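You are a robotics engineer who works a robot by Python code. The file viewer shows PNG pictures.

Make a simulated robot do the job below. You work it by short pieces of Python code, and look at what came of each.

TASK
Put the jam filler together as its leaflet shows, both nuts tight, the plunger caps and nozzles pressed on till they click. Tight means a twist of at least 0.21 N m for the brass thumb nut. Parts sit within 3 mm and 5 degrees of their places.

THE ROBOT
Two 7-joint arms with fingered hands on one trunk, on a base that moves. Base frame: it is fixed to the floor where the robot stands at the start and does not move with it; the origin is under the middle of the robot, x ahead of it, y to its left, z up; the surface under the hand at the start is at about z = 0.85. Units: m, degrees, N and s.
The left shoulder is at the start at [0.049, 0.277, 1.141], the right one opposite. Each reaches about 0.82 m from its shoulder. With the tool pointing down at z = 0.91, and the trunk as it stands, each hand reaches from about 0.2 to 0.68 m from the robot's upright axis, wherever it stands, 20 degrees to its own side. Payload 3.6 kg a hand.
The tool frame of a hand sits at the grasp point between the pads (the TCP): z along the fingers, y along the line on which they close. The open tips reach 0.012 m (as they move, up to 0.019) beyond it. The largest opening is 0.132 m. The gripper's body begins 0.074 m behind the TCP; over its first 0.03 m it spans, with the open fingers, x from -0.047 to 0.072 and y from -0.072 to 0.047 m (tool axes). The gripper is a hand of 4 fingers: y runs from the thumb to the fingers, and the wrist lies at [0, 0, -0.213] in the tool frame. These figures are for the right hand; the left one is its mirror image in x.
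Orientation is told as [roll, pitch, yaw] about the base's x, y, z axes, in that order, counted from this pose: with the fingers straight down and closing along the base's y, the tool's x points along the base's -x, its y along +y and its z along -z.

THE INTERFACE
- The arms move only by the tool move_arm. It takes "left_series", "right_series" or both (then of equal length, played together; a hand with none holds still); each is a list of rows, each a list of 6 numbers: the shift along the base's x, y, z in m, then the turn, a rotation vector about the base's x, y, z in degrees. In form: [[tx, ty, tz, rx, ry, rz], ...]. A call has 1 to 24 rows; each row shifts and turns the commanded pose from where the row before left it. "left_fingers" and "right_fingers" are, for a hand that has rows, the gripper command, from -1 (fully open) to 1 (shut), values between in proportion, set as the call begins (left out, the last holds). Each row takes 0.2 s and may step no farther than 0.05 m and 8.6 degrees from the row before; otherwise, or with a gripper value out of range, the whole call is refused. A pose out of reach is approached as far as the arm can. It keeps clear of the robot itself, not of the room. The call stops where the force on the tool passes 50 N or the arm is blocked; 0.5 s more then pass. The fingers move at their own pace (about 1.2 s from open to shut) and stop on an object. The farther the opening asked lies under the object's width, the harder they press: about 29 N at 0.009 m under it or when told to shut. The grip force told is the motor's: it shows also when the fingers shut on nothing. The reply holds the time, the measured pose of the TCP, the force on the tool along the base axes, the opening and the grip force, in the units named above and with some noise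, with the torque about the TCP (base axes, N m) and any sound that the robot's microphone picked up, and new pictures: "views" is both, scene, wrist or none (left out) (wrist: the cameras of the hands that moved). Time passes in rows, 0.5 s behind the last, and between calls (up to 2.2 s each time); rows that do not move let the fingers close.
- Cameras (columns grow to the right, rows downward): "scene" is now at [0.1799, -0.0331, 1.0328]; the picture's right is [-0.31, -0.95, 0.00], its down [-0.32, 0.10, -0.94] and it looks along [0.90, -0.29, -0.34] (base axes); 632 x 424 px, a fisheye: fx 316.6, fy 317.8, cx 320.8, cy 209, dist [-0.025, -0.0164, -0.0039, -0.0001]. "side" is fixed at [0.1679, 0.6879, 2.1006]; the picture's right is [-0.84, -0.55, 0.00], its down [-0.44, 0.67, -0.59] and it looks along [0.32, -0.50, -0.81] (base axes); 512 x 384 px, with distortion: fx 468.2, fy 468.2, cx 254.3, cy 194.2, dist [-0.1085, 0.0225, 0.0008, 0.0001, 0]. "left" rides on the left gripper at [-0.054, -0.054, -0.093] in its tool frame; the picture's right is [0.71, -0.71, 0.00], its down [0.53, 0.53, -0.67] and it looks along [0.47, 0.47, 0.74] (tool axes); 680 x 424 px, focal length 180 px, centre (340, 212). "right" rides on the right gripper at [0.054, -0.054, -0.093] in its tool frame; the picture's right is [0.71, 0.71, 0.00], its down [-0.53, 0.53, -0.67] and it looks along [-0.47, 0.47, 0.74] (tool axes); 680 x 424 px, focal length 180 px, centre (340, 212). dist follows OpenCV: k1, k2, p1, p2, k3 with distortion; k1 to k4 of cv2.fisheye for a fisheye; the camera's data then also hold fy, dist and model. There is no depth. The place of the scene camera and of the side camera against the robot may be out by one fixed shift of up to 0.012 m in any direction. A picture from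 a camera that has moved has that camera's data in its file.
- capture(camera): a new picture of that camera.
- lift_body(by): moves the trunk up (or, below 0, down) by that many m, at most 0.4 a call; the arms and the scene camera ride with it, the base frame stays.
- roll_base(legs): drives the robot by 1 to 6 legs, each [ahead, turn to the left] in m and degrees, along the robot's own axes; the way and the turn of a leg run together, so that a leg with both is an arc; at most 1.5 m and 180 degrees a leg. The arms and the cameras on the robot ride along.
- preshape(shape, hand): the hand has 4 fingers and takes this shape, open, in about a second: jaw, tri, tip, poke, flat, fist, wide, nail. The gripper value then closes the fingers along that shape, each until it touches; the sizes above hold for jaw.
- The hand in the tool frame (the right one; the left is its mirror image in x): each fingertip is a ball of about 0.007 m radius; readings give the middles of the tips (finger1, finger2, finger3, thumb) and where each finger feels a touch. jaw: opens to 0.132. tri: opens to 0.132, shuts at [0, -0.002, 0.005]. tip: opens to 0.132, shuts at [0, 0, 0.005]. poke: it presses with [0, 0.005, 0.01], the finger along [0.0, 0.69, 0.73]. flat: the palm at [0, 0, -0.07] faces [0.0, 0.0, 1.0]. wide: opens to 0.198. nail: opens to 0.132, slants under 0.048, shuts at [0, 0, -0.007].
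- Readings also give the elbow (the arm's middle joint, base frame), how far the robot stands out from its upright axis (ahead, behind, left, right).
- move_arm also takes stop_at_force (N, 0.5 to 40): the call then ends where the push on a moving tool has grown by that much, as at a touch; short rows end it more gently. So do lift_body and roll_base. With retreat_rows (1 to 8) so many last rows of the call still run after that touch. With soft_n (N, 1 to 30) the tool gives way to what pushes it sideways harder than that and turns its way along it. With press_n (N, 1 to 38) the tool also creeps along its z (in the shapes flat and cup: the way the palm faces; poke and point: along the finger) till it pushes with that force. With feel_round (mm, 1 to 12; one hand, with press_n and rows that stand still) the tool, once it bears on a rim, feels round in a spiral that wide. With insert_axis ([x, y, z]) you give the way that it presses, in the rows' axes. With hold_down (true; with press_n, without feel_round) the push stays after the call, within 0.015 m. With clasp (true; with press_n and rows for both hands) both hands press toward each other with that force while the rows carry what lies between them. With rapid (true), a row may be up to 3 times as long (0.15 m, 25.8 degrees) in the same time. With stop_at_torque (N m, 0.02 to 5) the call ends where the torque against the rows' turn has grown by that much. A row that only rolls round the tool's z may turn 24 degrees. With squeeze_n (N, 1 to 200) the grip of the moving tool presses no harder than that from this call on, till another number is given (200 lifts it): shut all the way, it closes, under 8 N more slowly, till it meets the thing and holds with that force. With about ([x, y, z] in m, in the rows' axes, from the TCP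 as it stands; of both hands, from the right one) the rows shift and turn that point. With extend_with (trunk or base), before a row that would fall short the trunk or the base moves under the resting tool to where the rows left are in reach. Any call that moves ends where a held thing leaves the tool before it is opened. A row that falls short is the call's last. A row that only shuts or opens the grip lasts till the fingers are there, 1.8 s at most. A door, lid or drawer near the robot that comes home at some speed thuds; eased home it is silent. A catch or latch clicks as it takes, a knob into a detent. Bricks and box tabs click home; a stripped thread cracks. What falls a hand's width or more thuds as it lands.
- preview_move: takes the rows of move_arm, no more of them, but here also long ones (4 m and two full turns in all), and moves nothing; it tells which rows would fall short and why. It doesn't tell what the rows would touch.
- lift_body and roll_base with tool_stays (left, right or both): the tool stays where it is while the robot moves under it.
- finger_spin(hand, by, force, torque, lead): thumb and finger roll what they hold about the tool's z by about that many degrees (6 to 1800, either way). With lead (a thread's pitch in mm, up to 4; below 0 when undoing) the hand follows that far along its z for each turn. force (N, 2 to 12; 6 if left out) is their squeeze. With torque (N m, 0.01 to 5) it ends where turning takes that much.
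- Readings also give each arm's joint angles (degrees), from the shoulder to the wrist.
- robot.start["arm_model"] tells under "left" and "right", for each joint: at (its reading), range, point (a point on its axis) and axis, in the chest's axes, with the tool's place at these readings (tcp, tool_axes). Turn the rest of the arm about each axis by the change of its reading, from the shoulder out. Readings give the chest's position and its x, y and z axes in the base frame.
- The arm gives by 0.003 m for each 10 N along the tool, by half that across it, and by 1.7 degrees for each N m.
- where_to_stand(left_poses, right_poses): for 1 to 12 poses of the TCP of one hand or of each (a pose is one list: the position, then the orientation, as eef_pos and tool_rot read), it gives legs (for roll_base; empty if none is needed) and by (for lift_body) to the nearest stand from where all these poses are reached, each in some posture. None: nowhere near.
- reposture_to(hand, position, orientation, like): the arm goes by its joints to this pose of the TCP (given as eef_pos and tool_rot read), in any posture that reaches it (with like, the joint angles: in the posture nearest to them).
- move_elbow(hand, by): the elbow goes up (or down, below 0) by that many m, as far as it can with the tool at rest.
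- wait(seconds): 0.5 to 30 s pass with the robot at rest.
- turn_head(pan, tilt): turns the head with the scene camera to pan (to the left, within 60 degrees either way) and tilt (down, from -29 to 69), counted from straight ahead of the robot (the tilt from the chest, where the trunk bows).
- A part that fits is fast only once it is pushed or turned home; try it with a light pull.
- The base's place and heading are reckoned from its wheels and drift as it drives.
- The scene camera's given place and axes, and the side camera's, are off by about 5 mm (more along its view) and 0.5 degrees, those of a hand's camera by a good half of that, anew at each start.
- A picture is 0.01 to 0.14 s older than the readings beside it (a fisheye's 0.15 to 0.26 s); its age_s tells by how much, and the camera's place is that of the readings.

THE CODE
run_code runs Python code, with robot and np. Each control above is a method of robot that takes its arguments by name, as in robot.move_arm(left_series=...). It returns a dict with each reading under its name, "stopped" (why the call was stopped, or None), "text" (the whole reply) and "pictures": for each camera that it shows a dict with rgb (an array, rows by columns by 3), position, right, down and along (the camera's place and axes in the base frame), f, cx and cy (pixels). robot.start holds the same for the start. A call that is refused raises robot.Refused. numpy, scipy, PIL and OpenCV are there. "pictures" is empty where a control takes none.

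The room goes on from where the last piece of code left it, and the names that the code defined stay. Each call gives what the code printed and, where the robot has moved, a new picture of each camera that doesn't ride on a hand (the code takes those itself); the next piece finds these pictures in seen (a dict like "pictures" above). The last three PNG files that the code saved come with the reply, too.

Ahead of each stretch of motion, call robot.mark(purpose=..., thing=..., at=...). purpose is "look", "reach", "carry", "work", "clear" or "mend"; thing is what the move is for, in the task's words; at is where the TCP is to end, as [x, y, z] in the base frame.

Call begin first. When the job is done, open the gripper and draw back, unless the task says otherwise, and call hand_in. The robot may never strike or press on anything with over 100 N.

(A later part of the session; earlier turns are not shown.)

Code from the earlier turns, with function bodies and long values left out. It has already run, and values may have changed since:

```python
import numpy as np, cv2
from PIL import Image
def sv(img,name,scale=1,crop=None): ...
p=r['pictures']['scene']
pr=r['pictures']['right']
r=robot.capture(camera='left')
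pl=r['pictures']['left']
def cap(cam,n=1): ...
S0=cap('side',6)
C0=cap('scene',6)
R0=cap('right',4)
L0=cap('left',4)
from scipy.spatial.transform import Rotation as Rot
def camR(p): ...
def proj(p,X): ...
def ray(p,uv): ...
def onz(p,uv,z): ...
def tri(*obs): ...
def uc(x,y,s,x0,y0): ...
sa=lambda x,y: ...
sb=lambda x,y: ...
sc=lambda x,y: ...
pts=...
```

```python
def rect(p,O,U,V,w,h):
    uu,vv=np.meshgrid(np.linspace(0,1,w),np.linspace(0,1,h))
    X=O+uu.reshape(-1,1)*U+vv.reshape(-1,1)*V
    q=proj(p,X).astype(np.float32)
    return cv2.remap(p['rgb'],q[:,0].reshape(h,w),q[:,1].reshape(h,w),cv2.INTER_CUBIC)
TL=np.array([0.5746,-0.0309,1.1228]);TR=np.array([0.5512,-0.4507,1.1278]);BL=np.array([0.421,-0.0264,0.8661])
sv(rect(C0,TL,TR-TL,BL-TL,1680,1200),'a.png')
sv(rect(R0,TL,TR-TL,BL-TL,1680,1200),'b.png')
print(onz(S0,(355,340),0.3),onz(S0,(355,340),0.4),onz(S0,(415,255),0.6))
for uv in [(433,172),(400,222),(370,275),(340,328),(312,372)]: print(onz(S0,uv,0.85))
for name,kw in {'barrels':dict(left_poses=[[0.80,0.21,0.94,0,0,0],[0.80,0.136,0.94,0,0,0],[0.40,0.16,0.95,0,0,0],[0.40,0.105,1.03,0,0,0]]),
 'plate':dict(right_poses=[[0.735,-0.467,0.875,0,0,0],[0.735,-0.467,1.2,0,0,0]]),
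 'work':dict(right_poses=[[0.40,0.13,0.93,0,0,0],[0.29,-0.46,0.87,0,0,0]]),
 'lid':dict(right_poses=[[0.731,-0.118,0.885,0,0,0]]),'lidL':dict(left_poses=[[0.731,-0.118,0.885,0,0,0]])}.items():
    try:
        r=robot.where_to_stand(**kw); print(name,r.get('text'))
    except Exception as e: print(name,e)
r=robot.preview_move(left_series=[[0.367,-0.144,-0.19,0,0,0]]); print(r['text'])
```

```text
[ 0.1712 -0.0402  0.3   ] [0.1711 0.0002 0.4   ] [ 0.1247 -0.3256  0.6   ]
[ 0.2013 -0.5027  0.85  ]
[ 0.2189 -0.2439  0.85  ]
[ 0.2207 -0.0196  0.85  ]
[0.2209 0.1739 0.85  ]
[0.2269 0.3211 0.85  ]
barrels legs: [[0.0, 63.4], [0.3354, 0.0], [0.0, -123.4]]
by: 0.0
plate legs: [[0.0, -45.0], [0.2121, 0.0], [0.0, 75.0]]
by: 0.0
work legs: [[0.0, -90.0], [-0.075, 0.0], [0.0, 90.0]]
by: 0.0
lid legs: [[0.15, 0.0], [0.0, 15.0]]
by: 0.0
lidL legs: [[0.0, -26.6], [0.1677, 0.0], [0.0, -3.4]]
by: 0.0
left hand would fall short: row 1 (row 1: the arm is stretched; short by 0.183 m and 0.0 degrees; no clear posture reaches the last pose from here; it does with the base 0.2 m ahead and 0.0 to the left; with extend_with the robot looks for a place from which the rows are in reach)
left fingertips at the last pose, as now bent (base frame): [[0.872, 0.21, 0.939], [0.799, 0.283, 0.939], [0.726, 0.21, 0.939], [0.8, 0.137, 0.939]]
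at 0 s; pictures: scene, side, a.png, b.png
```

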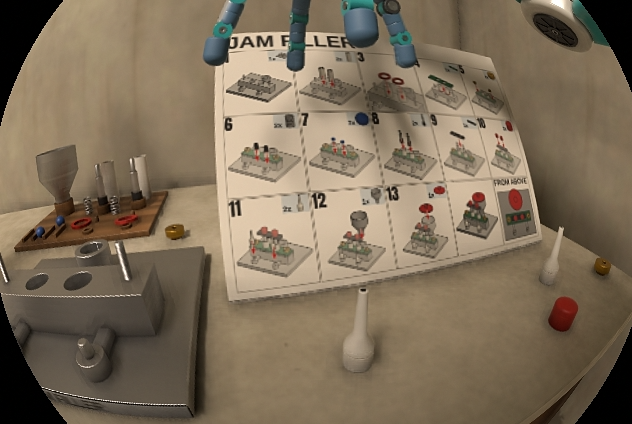

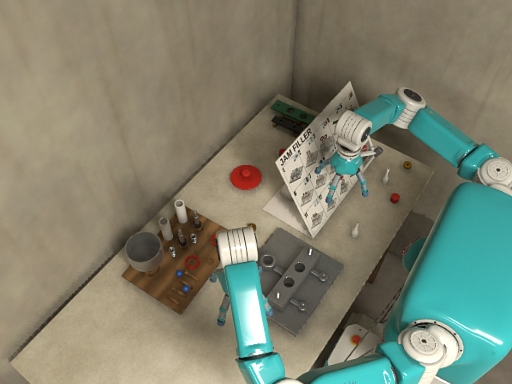

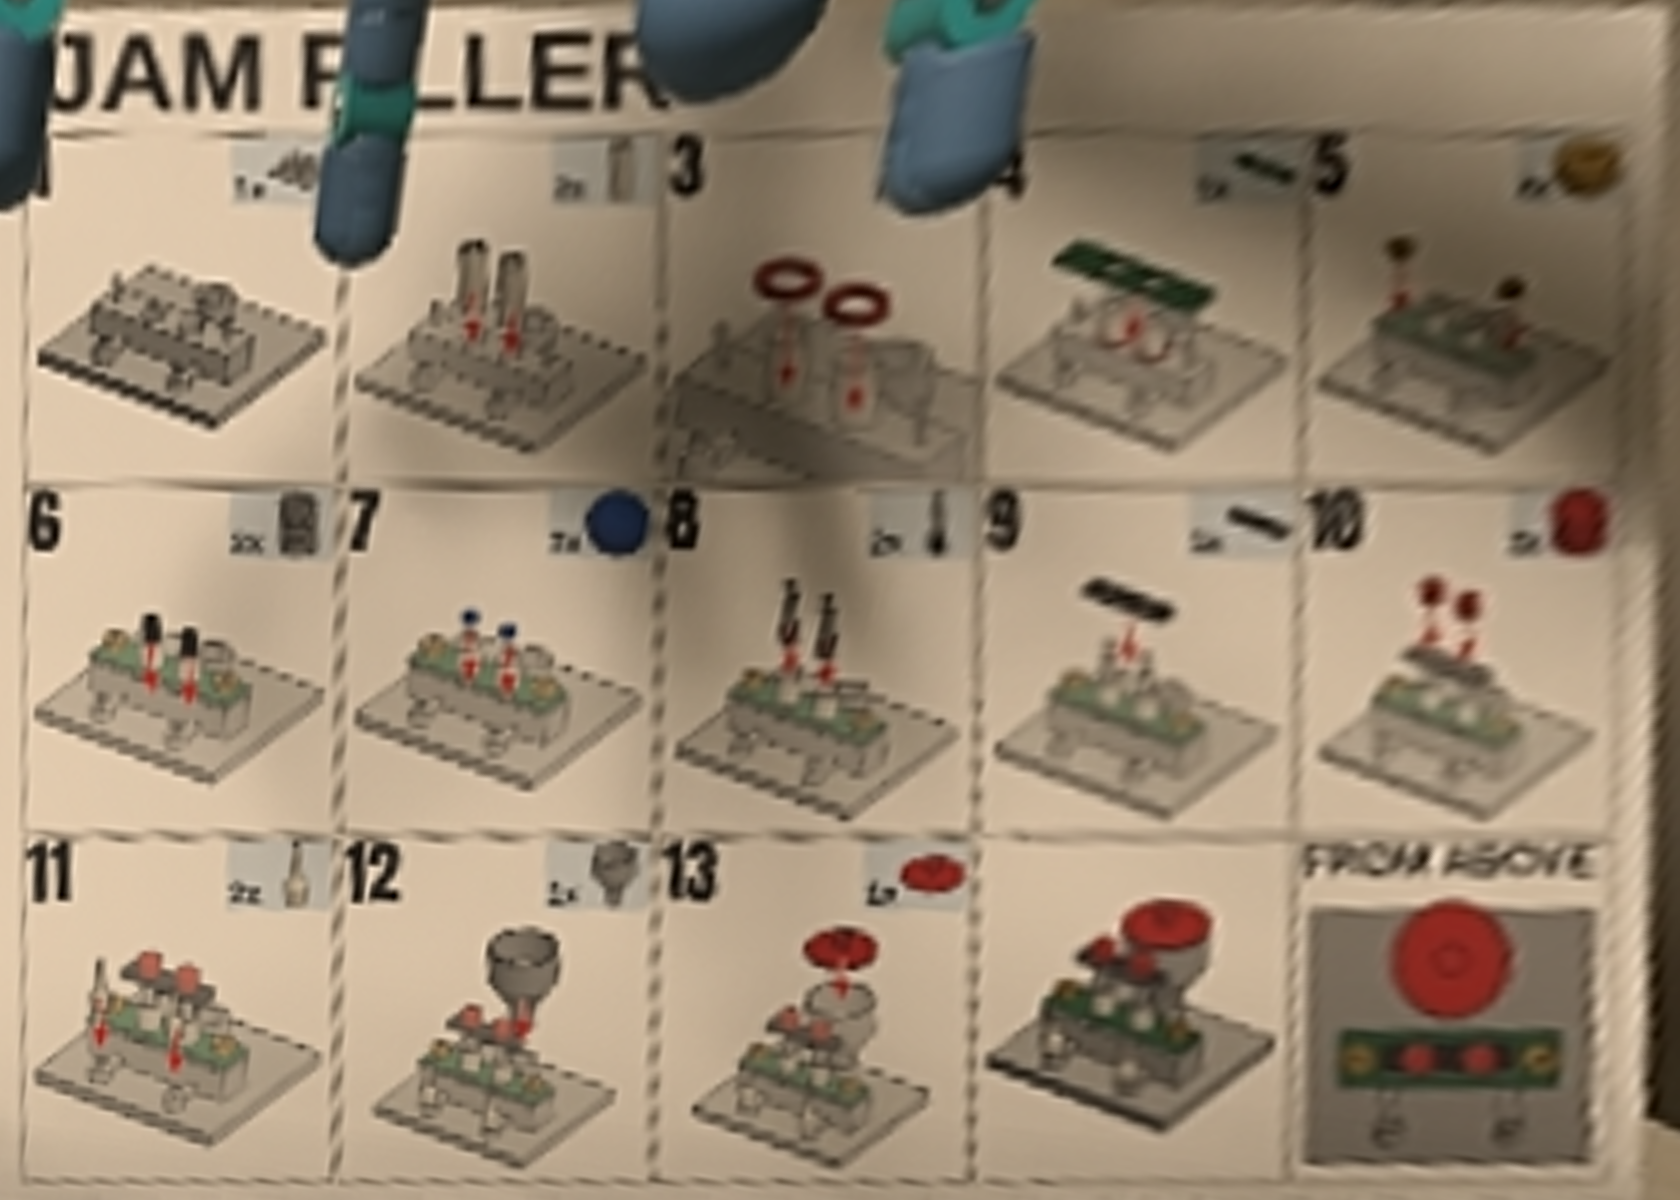

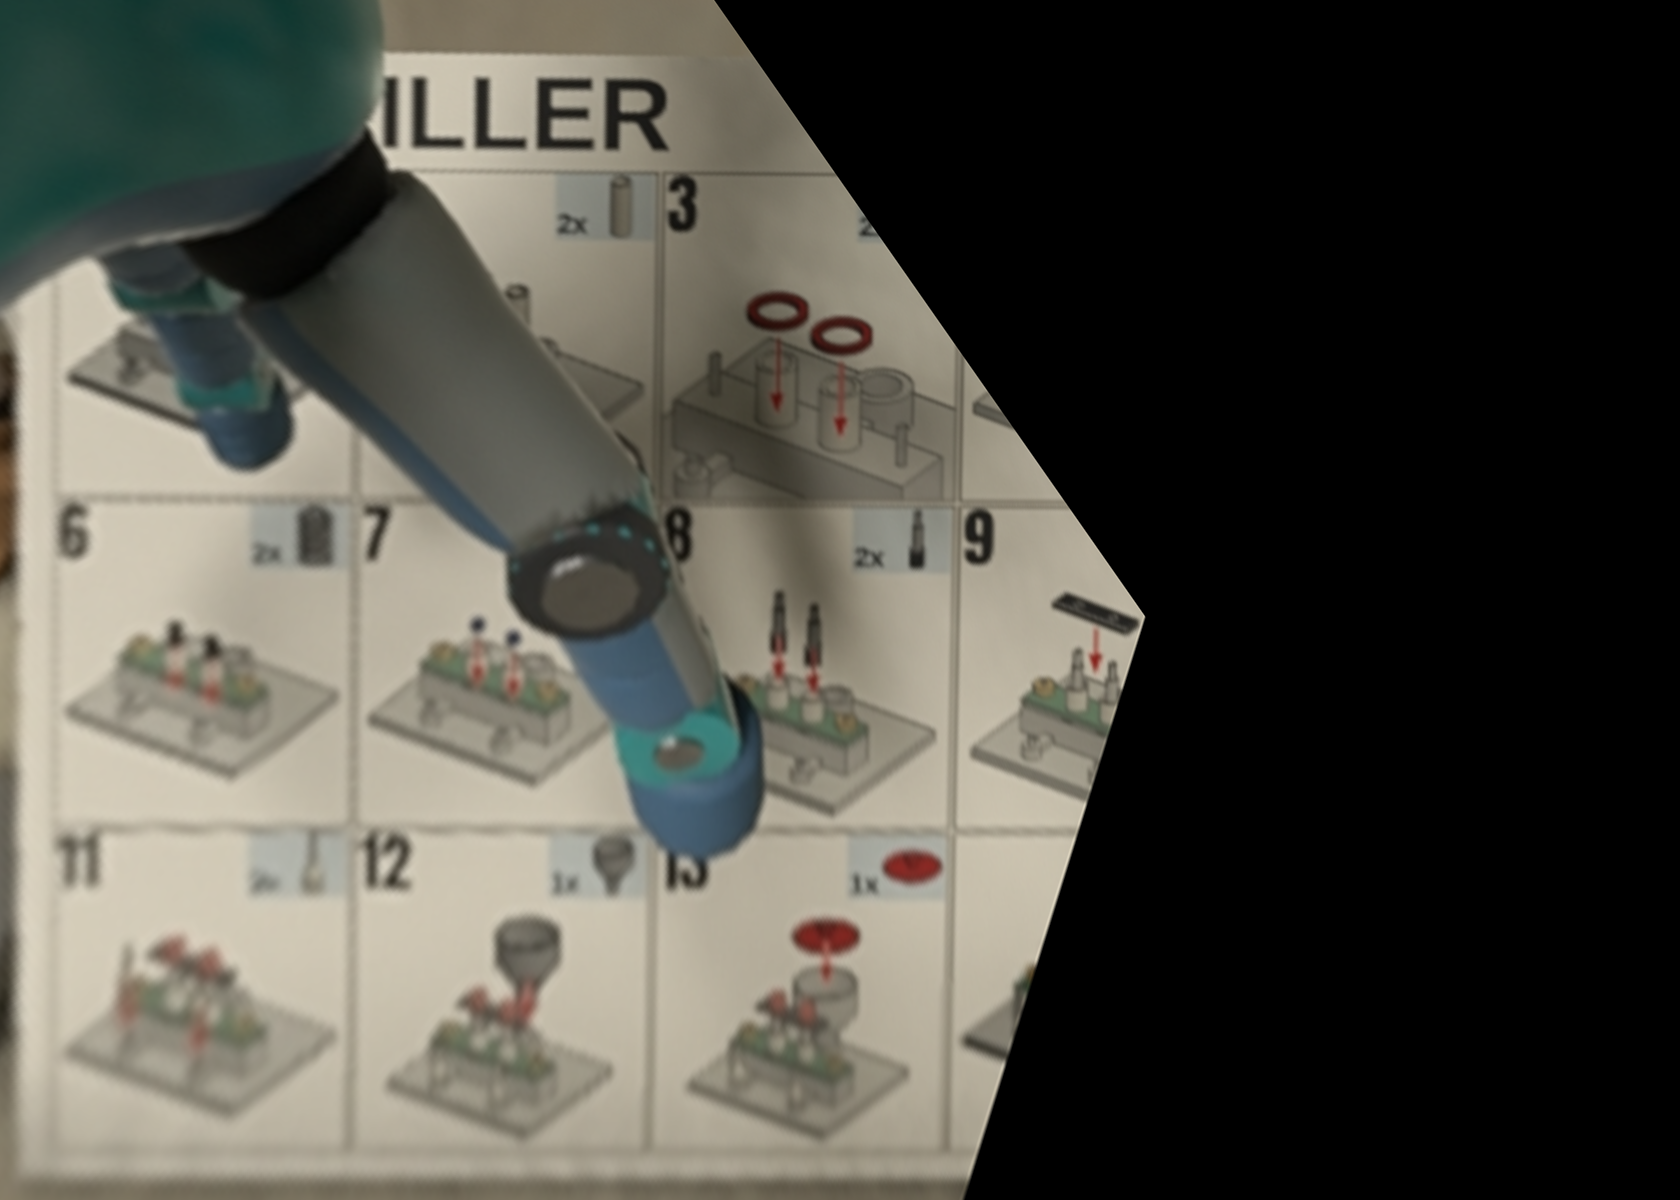

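```python
sv(S0['rgb'],'a.png',6,(290,170,512,384))
AM=robot.start['arm_model']
def fk(hand,q,chest_p,chest_A):
    m=AM[hand]; P=[np.array(p,float) for p in m['point']]; A=[np.array(a,float)/np.linalg.norm(a) for a in m['axis']]
    R=np.eye(3); t=np.zeros(3); out=[]
    for i in range(7):
        out.append(R@P[i]+t)
        Ri=Rot.from_rotvec(A[i]*np.radians(q[i]-m['at'][i])).as_matrix()
        t=R@(P[i]-Ri@P[i])+t; R=R@Ri
    C=np.array(chest_A).T
    tcp=C@(R@np.array(m['tcp'])+t)+chest_p
    Rt=C@R@np.array(m['tool_axes']).T
    return tcp,Rt,[C@o+chest_p for o in out]
st=robot.start
for h in ('left','right'):
    print(fk(h,st[h+'_joint angles'],np.array(st['chest position']),st['chest axes']))
def stand_of(legs,x=0,y=0,h=0):
    for a,t in legs:
        t=np.radians(t)
        if abs(t)<1e-6: x+=a*np.cos(h); y+=a*np.sin(h)
        else: x+=a/t*(np.sin(h+t)-np.sin(h)); y+=-a/t*(np.cos(h+t)-np.cos(h))
        h+=t
    return round(x,3),round(y,3),round(np.degrees(h),1)
for name,kw in {'far1':dict(left_poses=[[0.86,0.2,1.0,0,0,0]]),'far2':dict(left_poses=[[0.95,0.2,1.0,0,0,0]]),'far3':dict(left_poses=[[1.05,0.2,1.0,0,0,0]]),
 'both':dict(left_poses=[[0.80,0.136,0.94,0,0,0]],right_poses=[[0.735,-0.467,0.875,0,0,0]]),
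 'both2':dict(left_poses=[[0.74,0.136,0.94,0,0,0]],right_poses=[[0.735,-0.467,0.875,0,0,0]]),
 'bar':dict(left_poses=[[0.80,0.136,0.94,0,0,0]])}.items():
    try:
        r=robot.where_to_stand(**kw); print(name,r.get('text'), stand_of(r['legs']) if r.get('legs') else None)
    except Exception as e: print(name,e)
```

```text
(array([0.4317, 0.3536, 1.1352]), array([[-0.9999,  0.0004,  0.    ],
       [ 0.0004,  1.    , -0.0008],
       [-0.    , -0.0008, -0.9999]]), [array([0.0271, 0.2147, 1.124 ]), array([0.0478, 0.2772, 1.1413]), array([0.0971, 0.3545, 1.1603]), array([0.2324, 0.5186, 1.2179]), array([0.3081, 0.4808, 1.2646]), array([0.4316, 0.3537, 1.3481]), array([0.4317, 0.3537, 1.293 ])])
(array([ 0.4043, -0.1022,  1.0686]), array([[-0.9999, -0.0001, -0.0004],
       [-0.0002,  1.    ,  0.0001],
       [ 0.0004, -0.    , -0.9999]]), [array([ 0.0271, -0.2144,  1.124 ]), array([ 0.048 , -0.2766,  1.142 ]), array([ 0.135 , -0.3103,  1.1474]), array([ 0.3475, -0.3638,  1.1712]), array([ 0.3851, -0.2832,  1.2093]), array([ 0.4044, -0.1022,  1.2814]), array([ 0.4044, -0.1022,  1.2265])])
far1 legs: [[0.15, 0.0], [0.0, -60.0]]
by: 0.0 (np.float64(0.15), np.float64(0.0), np.float64(-60.0))
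far2 legs: [[0.0, 26.6], [0.1677, 0.0], [0.0, -86.6]]
by: 0.0 (np.float64(0.15), np.float64(0.075), np.float64(-60.0))
far3 legs: None
by: None None
both legs: None
by: None None
both2 legs: [[0.0, -45.0], [0.2121, 0.0], [0.0, 45.0]]
by: 0.0 (np.float64(0.15), np.float64(-0.15), np.float64(0.0))
bar legs: [[0.15, 0.0], [0.0, -30.0]]
by: 0.0 (np.float64(0.15), np.float64(0.0), np.float64(-30.0))
at 0 s; pictures: scene, side, a.png
```

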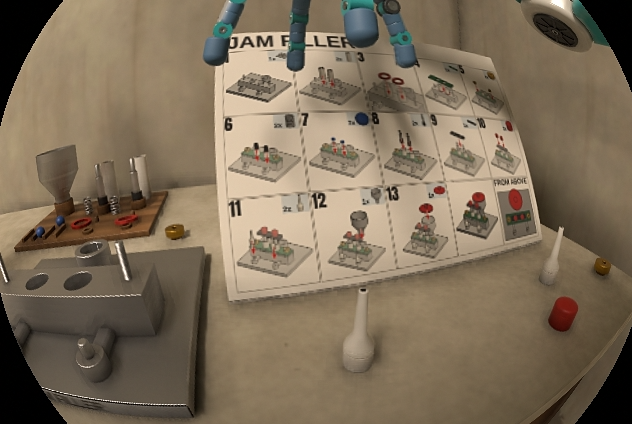

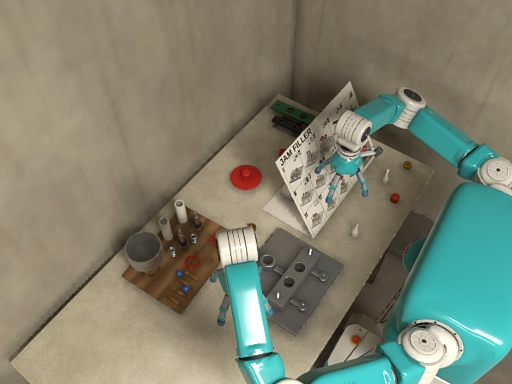

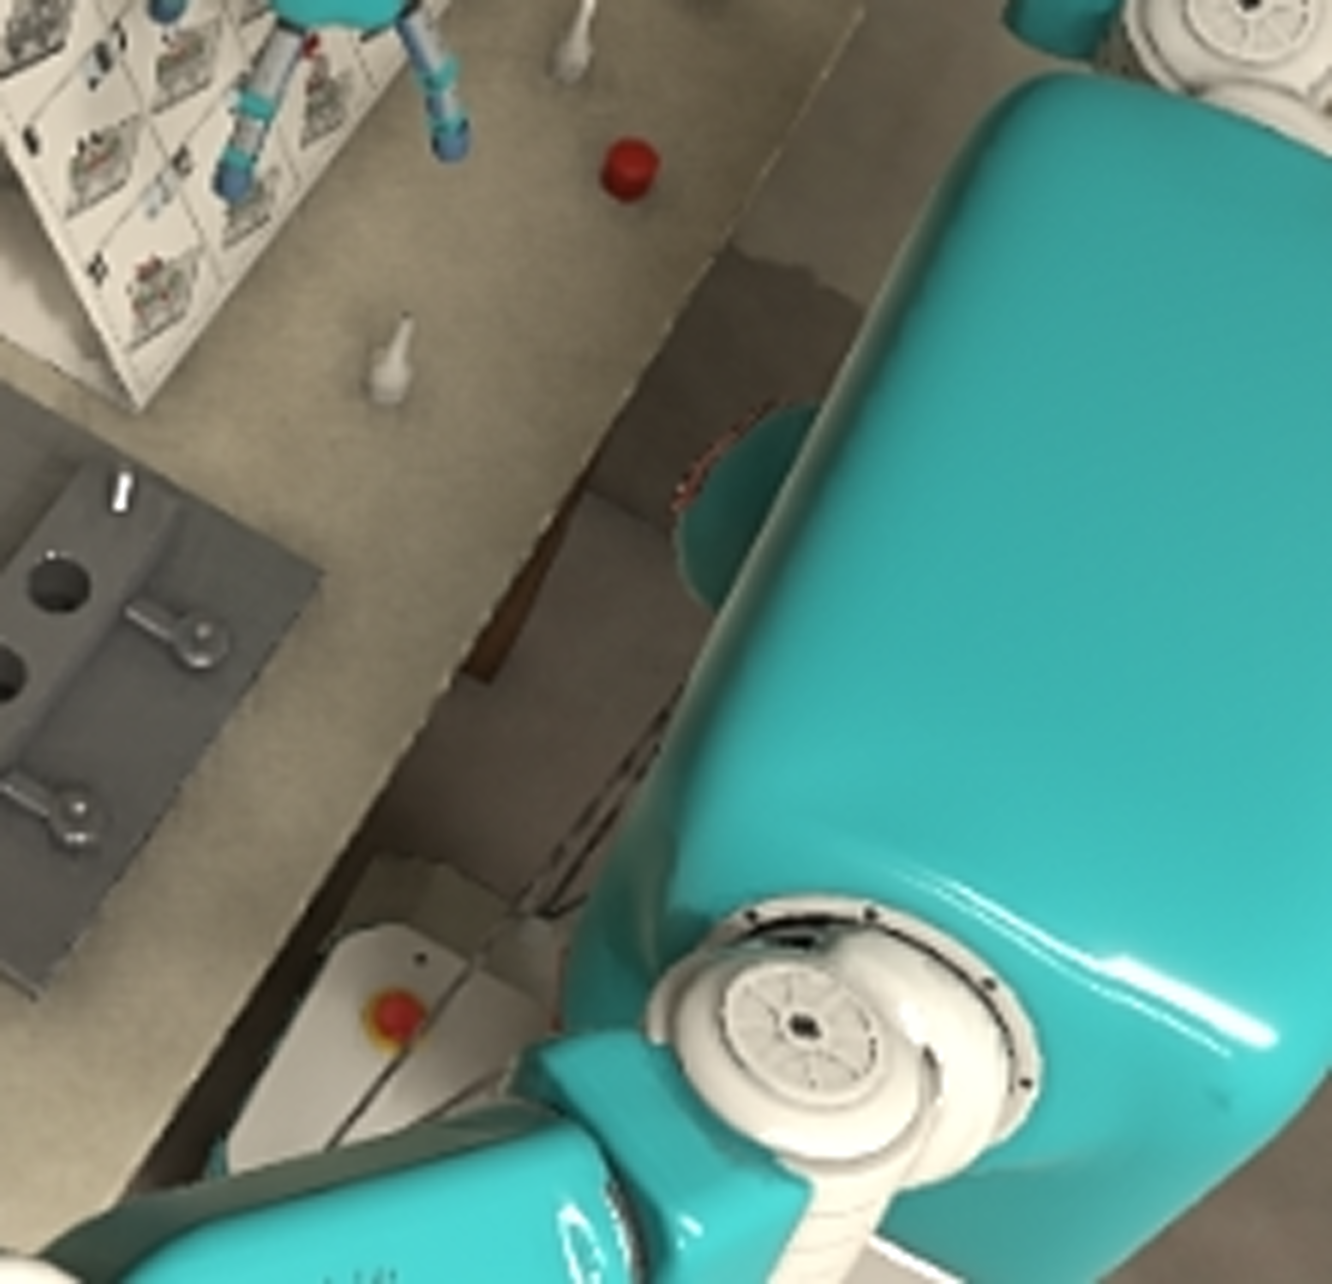

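```python
def draw(p,curves,scale=2,crop=None,col=(255,0,0),img=None):
    x0,y0=(crop[0],crop[1]) if crop else (0,0)
    if img is None:
        a=p['rgb']
        if crop: a=a[crop[1]:crop[3],crop[0]:crop[2]]
        img=cv2.resize(a,None,fx=scale,fy=scale,interpolation=cv2.INTER_CUBIC).copy()
    for cv_ in curves:
        X=np.atleast_2d(np.asarray(cv_,float)); ok=((X-p['position'])@camR(p)[2])>0.005
        q=proj(p,X); q=(q-[x0,y0]+0.5)*scale-0.5
        if len(X)==1:
            if ok[0]: cv2.drawMarker(img,tuple(int(round(v)) for v in q[0]),col,cv2.MARKER_CROSS,9,1)
        else:
            for i in range(len(X)-1):
                if ok[i] and ok[i+1] and np.abs(q[i:i+2]).max()<2e4: cv2.line(img,tuple(int(v*16) for v in q[i]),tuple(int(v*16) for v in q[i+1]),col,1,cv2.LINE_AA,4)
    return img
def circ(c,r,n=48):
    t=np.linspace(0,2*np.pi,n+1); return np.asarray(c,float)+np.stack([r*np.cos(t),r*np.sin(t),0*t],1)
def seg(a,b,n=20): return np.linspace(a,b,n)
im=draw(L0,[seg([0,0,0],[0,0,1.2])]+[circ([0,0,z],0.07) for z in (0.3,0.5,0.7,0.85,0.95)],scale=4,crop=(400,0,680,424))
im=draw(L0,[seg([0.22,-0.5,0.85],[0.22,0.75,0.85],50)],scale=4,crop=(400,0,680,424),img=im,col=(0,255,0))
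Image.fromarray(im).save('a.png')
im=draw(R0,[seg([0,0,0],[0,0,1.2])]+[circ([0,0,z],0.07) for z in (0.3,0.5,0.7,0.85,0.95)],scale=4,crop=(400,0,680,424))
im=draw(R0,[seg([0.22,-0.5,0.85],[0.22,0.75,0.85],50)],scale=4,crop=(400,0,680,424),img=im,col=(0,255,0))
Image.fromarray(im).save('b.png')
print(onz(S0,uc(590,492,6,290,170),0),onz(S0,uc(490,680,6,290,170),0),onz(S0,uc(680,520,6,290,170),1.03))
for uv in [(1030,380),(1295,208),(1065,478)]: print([onz(L0,(uv[0]/2,uv[1]/2),z) for z in (0.85,0.9,0.95)])
```

```text
[ 0.2351 -0.6728  0.    ] [ 0.2327 -0.4644  0.    ] [ 0.1629 -0.0143  1.03  ]
[array([-0.0108,  0.1723,  0.85  ]), array([0.0555, 0.1892, 0.9   ]), array([0.1218, 0.206 , 0.95  ])]
[array([ 0.0402, -0.0452,  0.85  ]), array([0.0997, 0.0006, 0.9   ]), array([0.1592, 0.0464, 0.95  ])]
[array([-0.2748,  0.1797,  0.85  ]), array([-0.1734,  0.1956,  0.9   ]), array([-0.0719,  0.2114,  0.95  ])]
at 0 s; pictures: a.png, b.png
```

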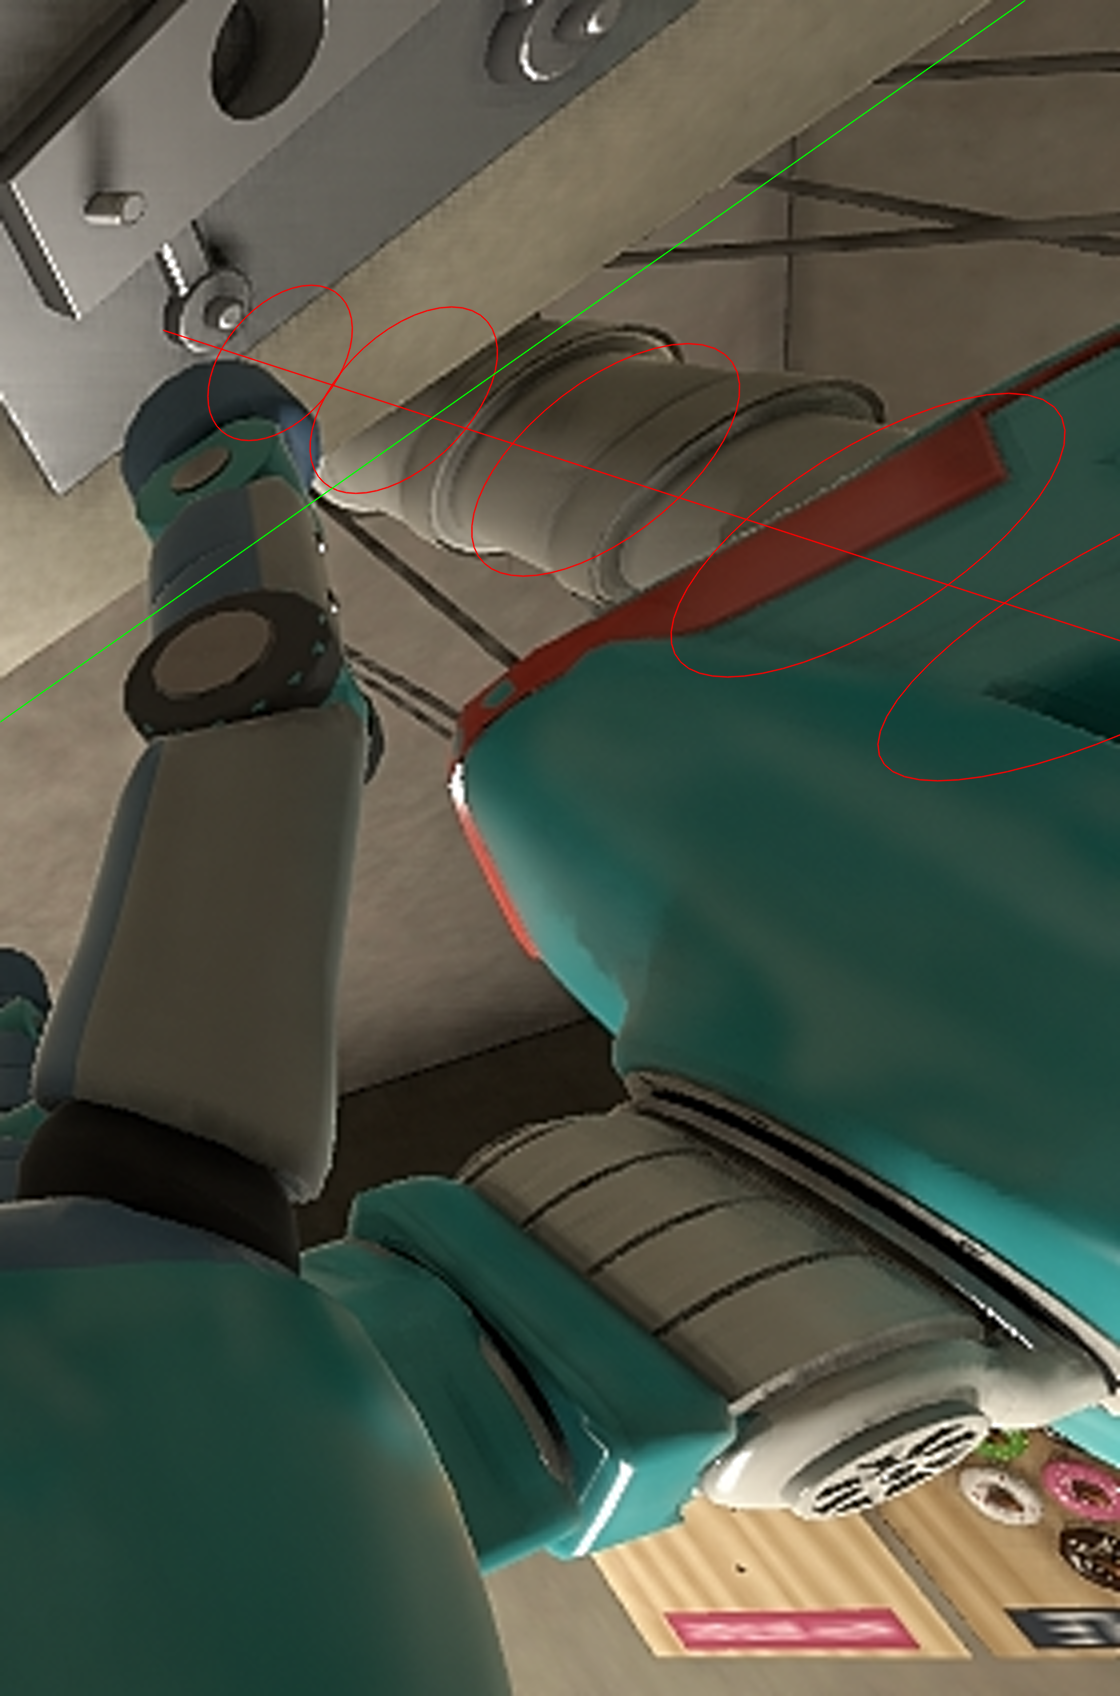

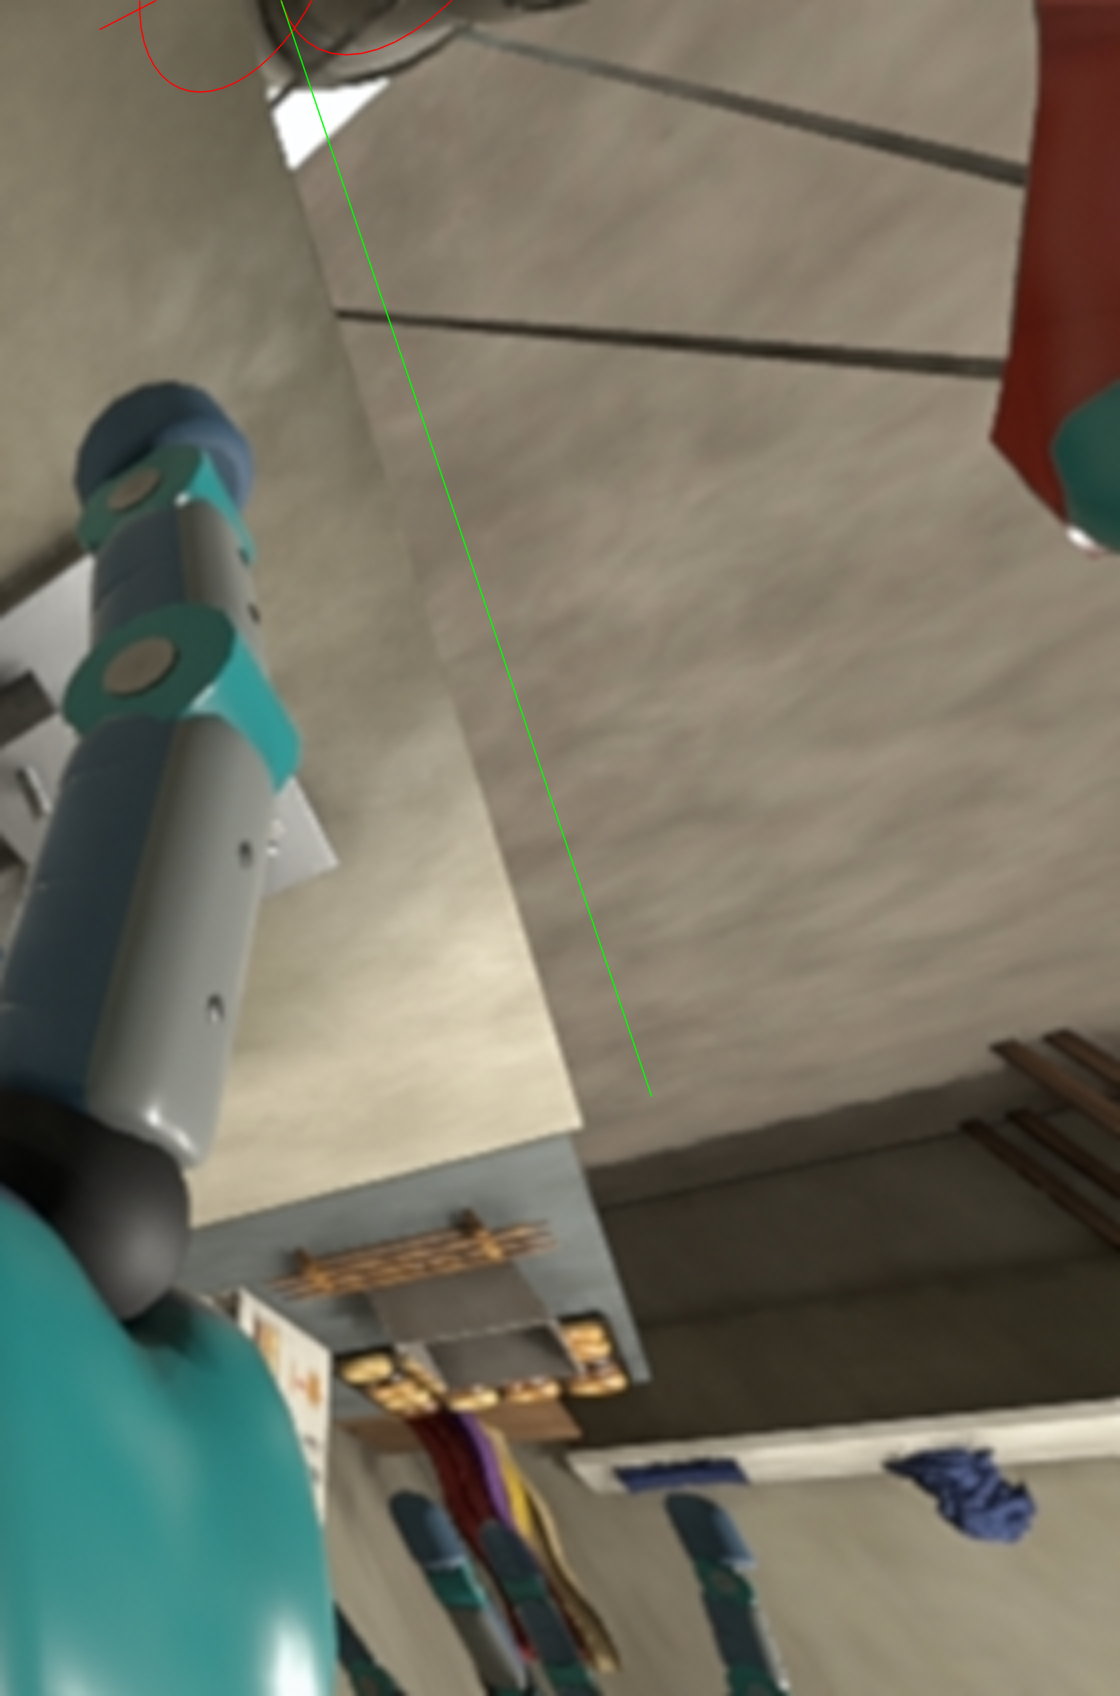

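```python
import time
CH0=np.array(st['chest position']); CA0=np.array(st['chest axes'])
RD=np.diag([-1.,1,-1])
def Rtool(rpy): return Rot.from_euler('xyz',rpy,degrees=True).as_matrix()@RD
def Rz(d): return Rot.from_euler('z',d,degrees=True).as_matrix()
def chest_of(x,y,h,lift):
    R=Rz(h); return np.array([x,y,0])+R@(CH0-[0.0023,-0.0017,0]+[0,0,lift]), (R@CA0.T).T
MP={h:(np.array(AM[h]['point']),np.array([np.array(a)/np.linalg.norm(a) for a in AM[h]['axis']]),np.array(AM[h]['at']),np.array(AM[h]['range'])) for h in AM}
def rod(a,t):
    K=np.array([[0,-a[2],a[1]],[a[2],0,-a[0]],[-a[1],a[0],0]]); return np.eye(3)+np.sin(t)*K+(1-np.cos(t))*K@K
def fkc(h,q):
    P,A,at,_=MP[h]; R=np.eye(3); t=np.zeros(3); O=[];Z=[]
    for i in range(7):
        O.append(R@P[i]+t); Z.append(R@A[i]); Ri=rod(A[i],np.radians(q[i]-at[i])); t=R@(P[i]-Ri@P[i])+t; R=R@Ri
    return R@np.array(AM[h]['tcp'])+t, R@np.array(AM[h]['tool_axes']).T, np.array(O), np.array(Z)
def ik(h,pos,Rt,ch,q0,iters=60,free_yaw=False):
    C=np.array(ch[1]).T; p=C.T@(np.asarray(pos)-ch[0]); Rg=C.T@Rt; q=np.array(q0,float); rg=MP[h][3]; mid=rg.mean(1); hw=(rg[:,1]-rg[:,0])/2
    for i in range(iters):
        t,R,O,Z=fkc(h,q); e=np.r_[p-t,0.3*Rot.from_matrix(Rg@R.T).as_rotvec()]
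        J=np.vstack([np.cross(Z,t-O).T,0.3*Z.T])
        Jp=J.T@np.linalg.inv(J@J.T+1e-4*np.eye(6)); u=(q-mid)/hw; g=-0.3*u**7*(i<iters-10); g[6]=0
        dq=Jp@e+(np.eye(7)-Jp@J)@g; dq*=min(1,0.3/max(1e-9,np.abs(dq).max()))
        q=np.clip(q+np.degrees(dq),rg[:,0]-[0,0,0,0,0,0,999],rg[:,1]+[0,0,0,0,0,0,999])
    t,R,O,Z=fkc(h,q); err=np.linalg.norm(np.r_[p-t,0.3*Rot.from_matrix(Rg@R.T).as_rotvec()])
    return q,err,O@C.T+ch[0]
LP=np.array([TL+a*(TR-TL)+b*(BL-TL) for a in np.linspace(0,1,22) for b in np.linspace(0,1,16)])+[0.01,0,0]
def clear(O,pos,ch):
    pts=np.vstack([seg(O[1],O[3],8),seg(O[3],O[5],8),seg(O[5],np.array(pos)+[0,0,0.07],5)])
    dl=np.min(np.linalg.norm(pts[:,None]-LP[None],axis=2))-0.05
    loc=(pts[7:]-ch[0])@np.array(ch[1]).T
    d=np.maximum(np.abs(loc-[0,0,-0.01])-[0.13,0.2,0.16],0); db=np.linalg.norm(d,axis=1).min()-0.05
    dh=np.linalg.norm(loc-[0.125,0,-0.085],axis=1).min()-0.06-0.05
    return dl,min(db,dh),pts[:,1].min()-0.05+0.67
def ev(h,stand,targets,verbose=True):
    ch=chest_of(*stand); out=[]
    for k,pos in targets.items():
        q,err,O=ik(h,pos,Rtool([0,0,stand[2]]),ch,AM[h]['at'])
        rg=MP[h][3]; mg=np.minimum(q-rg[:,0],rg[:,1]-q)[:6].min()
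        c=clear(O,pos,ch); out.append((err,mg,*c))
        if verbose: print(f'  {h} {k:8s} err {err:.4f} margin {mg:5.1f} leaf {c[0]:.3f} body {c[1]:.3f} wall {c[2]:.2f}',q.round(0),O[3].round(2))
    return np.array(out)
TA={'bar1':[0.81,0.21,0.94],'bar2':[0.81,0.136,0.94],'ring':[0.69,0.13,0.87],'spr':[0.755,0.25,0.885],'ball':[0.65,0.32,0.88],'hop':[0.775,0.325,1.03],'nut1':[0.605,0.044,0.87],
 'hL':[0.405,0.16,0.95],'hLup':[0.405,0.16,1.06],'hR':[0.405,0.105,1.06],'sL':[0.405,0.213,0.94]}
TRr={'nut2':[0.30,-0.462,0.87],'mid':[0.405,0.13,0.93],'midup':[0.405,0.13,1.0],'sR':[0.405,0.05,0.94],'noz1':[0.33,-0.11,0.875],'noz2':[0.34,-0.36,0.875]}
for stand in [(0.12,0.25,-45,0.15),(0.10,0.22,-45,0.15),(0.12,0.22,-35,0.15),(0.08,0.2,-55,0.15)]:
    print(stand); ev('left',stand,TA); ev('right',stand,TRr)
```

```text
-101.   67.  -33.] [0.63 0.31 1.2 ]
  left hL       err 0.0000 margin  10.3 leaf 0.164 body 0.083 wall 0.78 [  77.   44.  -94.  134. -112.   75.   19.] [0.64 0.31 1.25]
  left hLup     err 0.0000 margin   4.1 leaf 0.197 body 0.079 wall 0.78 [ 94.  50. -87. 140. -91.  75.  18.] [0.64 0.31 1.35]
  left hR       err 0.0000 margin  15.8 leaf 0.158 body 0.092 wall 0.73 [ 97.  44. -88. 128. -88.  74.  13.] [0.62 0.28 1.35]
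  left sL       err 0.0000 margin   1.7 leaf 0.210 body 0.046 wall 0.83 [  71.   49.  -96.  142. -121.   78.   21.] [0.65 0.35 1.23]
  right nut2     err 0.0285 margin  24.0 leaf 0.079 body 0.206 wall 0.16 [ 67.  33. -70.  26.  85. -70. -85.] [ 0.09 -0.24  1.18]
  right mid      err 0.0000 margin  21.3 leaf 0.132 body 0.066 wall 0.53 [ 87.  -2. -91.  85.  80. -74.  15.] [ 0.24 -0.09  1.23]
  right midup    err 0.0000 margin  25.1 leaf 0.153 body 0.074 wall 0.52 [ 98.   2. -88.  90.  91. -74.  16.] [ 0.25 -0.1   1.29]
  right sR       err 0.0000 margin  32.9 leaf 0.074 body 0.108 wall 0.47 [ 85.  10. -89.  89.  81. -74.   7.] [ 0.21 -0.15  1.23]
  right noz1     err 0.0000 margin  41.3 leaf 0.073 body 0.184 wall 0.38 [ 67.  33. -85.  96.  69. -74. -11.] [ 0.09 -0.24  1.18]
  right noz2     err 0.0000 margin  41.6 leaf 0.051 body 0.203 wall 0.26 [ 65.  32. -69.  44.  78. -73. -66.] [ 0.09 -0.24  1.18]
(0.1, 0.22, -45, 0.15)
  left bar1     err 0.0000 margin  43.8 leaf 0.280 body 0.289 wall 0.83 [ 60.  68. -72.  68. -88.  71. -78.] [0.64 0.42 1.24]
  left bar2     err 0.0000 margin  41.8 leaf 0.230 body 0.261 wall 0.76 [ 67.  56. -76.  56. -88.  73. -78.] [0.64 0.35 1.24]
  left ring     err 0.0000 margin  49.4 leaf 0.146 body 0.265 wall 0.75 [  59.   58.  -78.   83. -100.   66.  -51.] [0.63 0.39 1.21]
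  left spr      err 0.0000 margin  51.6 leaf 0.279 body 0.303 wall 0.87 [ 49.  73. -70.  84. -95.  63. -68.] [0.63 0.47 1.23]
  left ball     err 0.0000 margin  30.9 leaf 0.308 body 0.269 wall 0.94 [  35.   87.  -68.  113. -106.   56.  -51.] [0.6  0.55 1.26]
  left hop      err 0.0000 margin  41.5 leaf 0.354 body 0.326 wall 0.95 [ 53.  94. -64.  94. -82.  73. -78.] [0.6  0.54 1.32]
  left nut1     err 0.0000 margin  48.0 leaf 0.034 body 0.232 wall 0.66 [  66.   45.  -84.   84. -102.   67.  -35.] [0.62 0.31 1.2 ]
  left hL       err 0.0000 margin   5.7 leaf 0.164 body 0.076 wall 0.78 [  73.   51.  -93.  138. -115.   76.   15.] [0.63 0.32 1.24]
  left hLup     err 0.0067 margin   0.0 leaf 0.197 body 0.076 wall 0.78 [ 90.  58. -85. 144. -92.  77.  15.] [0.63 0.32 1.34]
  left hR       err 0.0000 margin  10.3 leaf 0.158 body 0.106 wall 0.73 [ 94.  51. -87. 134. -89.  75.  11.] [0.62 0.28 1.35]
  left sL       err 0.0178 margin   0.0 leaf 0.210 body 0.048 wall 0.83 [  64.   58.  -92.  144. -123.   79.   15.] [0.64 0.37 1.22]
  right nut2     err 0.0179 margin  22.3 leaf 0.079 body 0.196 wall 0.16 [ 67.  29. -69.  24.  83. -71. -83.] [ 0.09 -0.26  1.18]
  right mid      err 0.0000 margin  14.5 leaf 0.132 body 0.059 wall 0.53 [ 88.  -8. -90.  76.  82. -74.  13.] [ 0.23 -0.09  1.23]
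  right midup    err 0.0000 margin  18.6 leaf 0.153 body 0.073 wall 0.53 [100.  -4. -87.  82.  93. -74.  15.] [ 0.24 -0.09  1.29]
  right sR       err 0.0000 margin  26.5 leaf 0.074 body 0.100 wall 0.47 [ 87.   3. -89.  82.  82. -75.   7.] [ 0.21 -0.15  1.23]
  right noz1     err 0.0000 margin  41.1 leaf 0.073 body 0.178 wall 0.37 [ 69.  28. -86.  94.  70. -74.  -8.] [ 0.1  -0.25  1.18]
  right noz2     err 0.0000 margin  41.4 leaf 0.051 body 0.199 wall 0.26 [ 66.  30. -70.  48.  78. -74. -60.] [ 0.08 -0.26  1.18]
(0.12, 0.22, -35, 0.15)
  left bar1     err 0.0000 margin  41.8 leaf 0.280 body 0.251 wall 0.83 [ 70.  51. -78.  58. -89.  73. -70.] [0.63 0.42 1.24]
  left bar2     err 0.0000 margin  36.2 leaf 0.230 body 0.216 wall 0.76 [ 74.  36. -78.  38. -88.  75. -74.] [0.61 0.33 1.23]
  left ring     err 0.0000 margin  47.8 leaf 0.146 body 0.231 wall 0.75 [ 66.  43. -82.  73. -99.  67. -45.] [0.62 0.38 1.2 ]
  left spr      err 0.0000 margin  48.1 leaf 0.279 body 0.270 wall 0.87 [ 60.  59. -76.  76. -96.  67. -60.] [0.62 0.48 1.21]
  left ball     err 0.0000 margin  35.6 leaf 0.308 body 0.251 wall 0.94 [  47.   74.  -73.  108. -108.   64.  -42.] [0.59 0.57 1.23]
  left hop      err 0.0000 margin  37.9 leaf 0.354 body 0.301 wall 0.95 [ 69.  79. -75.  89. -85.  77. -66.] [0.6  0.55 1.3 ]
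  left nut1     err 0.0000 margin  47.1 leaf 0.034 body 0.200 wall 0.66 [  72.   30.  -87.   73. -100.   68.  -31.] [0.59 0.31 1.2 ]
  left hL       err 0.0000 margin  13.4 leaf 0.164 body 0.071 wall 0.78 [  80.   39.  -95.  131. -111.   74.   21.] [0.62 0.34 1.25]
  left hLup     err 0.0000 margin   7.4 leaf 0.197 body 0.071 wall 0.78 [ 97.  45. -88. 137. -90.  74.  20.] [0.61 0.34 1.35]
  left hR       err 0.0000 margin  18.9 leaf 0.158 body 0.075 wall 0.73 [ 99.  38. -88. 125. -87.  73.  16.] [0.6  0.3  1.36]
  left sL       err 0.0000 margin   4.8 leaf 0.210 body 0.056 wall 0.83 [  73.   46.  -96.  139. -118.   77.   22.] [0.62 0.39 1.23]
  right nut2     err 0.0000 margin  43.7 leaf 0.079 body 0.254 wall 0.16 [ 55.  52. -63.  53.  81. -71. -81.] [ 0.07 -0.32  1.18]
  right mid      err 0.0000 margin  26.0 leaf 0.132 body 0.064 wall 0.50 [ 86.   3. -91.  91.  79. -74.  17.] [ 0.29 -0.12  1.23]
  right midup    err 0.0000 margin  29.7 leaf 0.153 body 0.068 wall 0.49 [ 97.   7. -88.  97.  89. -74.  18.] [ 0.3  -0.13  1.29]
  right sR       err 0.0000 margin  39.1 leaf 0.074 body 0.097 wall 0.43 [ 84.  16. -90.  99.  79. -74.  11.] [ 0.26 -0.19  1.24]
  right noz1     err 0.0000 margin  34.6 leaf 0.073 body 0.166 wall 0.32 [ 63.  42. -85. 109.  65. -74.  -7.] [ 0.13 -0.3   1.18]
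  right noz2     err 0.0000 margin  43.6 leaf 0.051 body 0.255 wall 0.26 [ 56.  53. -69.  74.  78. -71. -57.] [ 0.07 -0.32  1.19]
(0.08, 0.2, -55, 0.15)
  left bar1     err 0.0000 margin  49.6 leaf 0.280 body 0.325 wall 0.83 [ 45.  85. -66.  77. -83.  65. -90.] [0.64 0.41 1.27]
  left bar2     err 0.0000 margin  45.3 leaf 0.230 body 0.305 wall 0.76 [ 54.  75. -69.  69. -86.  70. -86.] [0.65 0.35 1.25]
  left ring     err 0.0000 margin  50.2 leaf 0.146 body 0.296 wall 0.75 [  45.   75.  -71.   94. -100.   61.  -60.] [0.64 0.38 1.23]
  left spr      err 0.0000 margin  54.0 leaf 0.279 body 0.335 wall 0.87 [ 34.  89. -67.  90. -88.  53. -81.] [0.63 0.44 1.27]
  left ball     err 0.0000 margin  27.9 leaf 0.308 body 0.298 wall 0.94 [  23.  103.  -72.  116. -103.   38.  -62.] [0.6  0.49 1.32]
  left hop      err 0.0000 margin  34.3 leaf 0.354 body 0.328 wall 0.95 [ 39. 113. -68.  97. -69.  60. -98.] [0.58 0.49 1.38]
  left nut1     err 0.0000 margin  46.3 leaf 0.034 body 0.254 wall 0.66 [  55.   63.  -78.   98. -106.   65.  -41.] [0.64 0.3  1.21]
  left hL       err 0.0433 margin   0.0 leaf 0.164 body 0.061 wall 0.76 [  58.   67.  -85.  144. -122.   80.    7.] [0.64 0.31 1.23]
  left hLup     err 0.1021 margin   0.0 leaf 0.190 body 0.048 wall 0.74 [ 71.  77. -69. 144. -94.  83.   6.] [0.65 0.33 1.31]
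  left hR       err 0.0202 margin   0.0 leaf 0.158 body 0.084 wall 0.71 [ 84.  67. -81. 144. -92.  79.   7.] [0.64 0.26 1.33]
  left sL       err 0.1018 margin   0.0 leaf 0.199 body 0.063 wall 0.81 [  40.   75.  -77.  144. -132.   83.    2.] [0.63 0.39 1.21]
  right nut2     err 0.0605 margin   2.2 leaf 0.079 body 0.154 wall 0.16 [ 74.   8. -70.   4.  82. -70. -80.] [ 0.09 -0.2   1.18]
  right mid      err 0.0227 margin   0.0 leaf 0.132 body 0.028 wall 0.57 [ 92. -23. -89.  55.  87. -74.   8.] [ 0.18 -0.05  1.23]
  right midup    err 0.0000 margin   3.2 leaf 0.153 body 0.050 wall 0.57 [106. -20. -87.  62.  99. -74.  11.] [ 0.19 -0.05  1.29]
  right sR       err 0.0000 margin   9.6 leaf 0.074 body 0.066 wall 0.52 [ 91. -13. -88.  62.  87. -74.   4.] [ 0.17 -0.1   1.23]
  right noz1     err 0.0000 margin  34.0 leaf 0.073 body 0.156 wall 0.41 [ 74.  11. -87.  77.  73. -74.  -7.] [ 0.07 -0.21  1.18]
  right noz2     err 0.0202 margin   0.0 leaf 0.051 body 0.139 wall 0.26 [ 77.  -2. -69.   2.  80. -71. -72.] [ 0.13 -0.16  1.19]
at 0 s; pictures: none, as the robot has not moved
```

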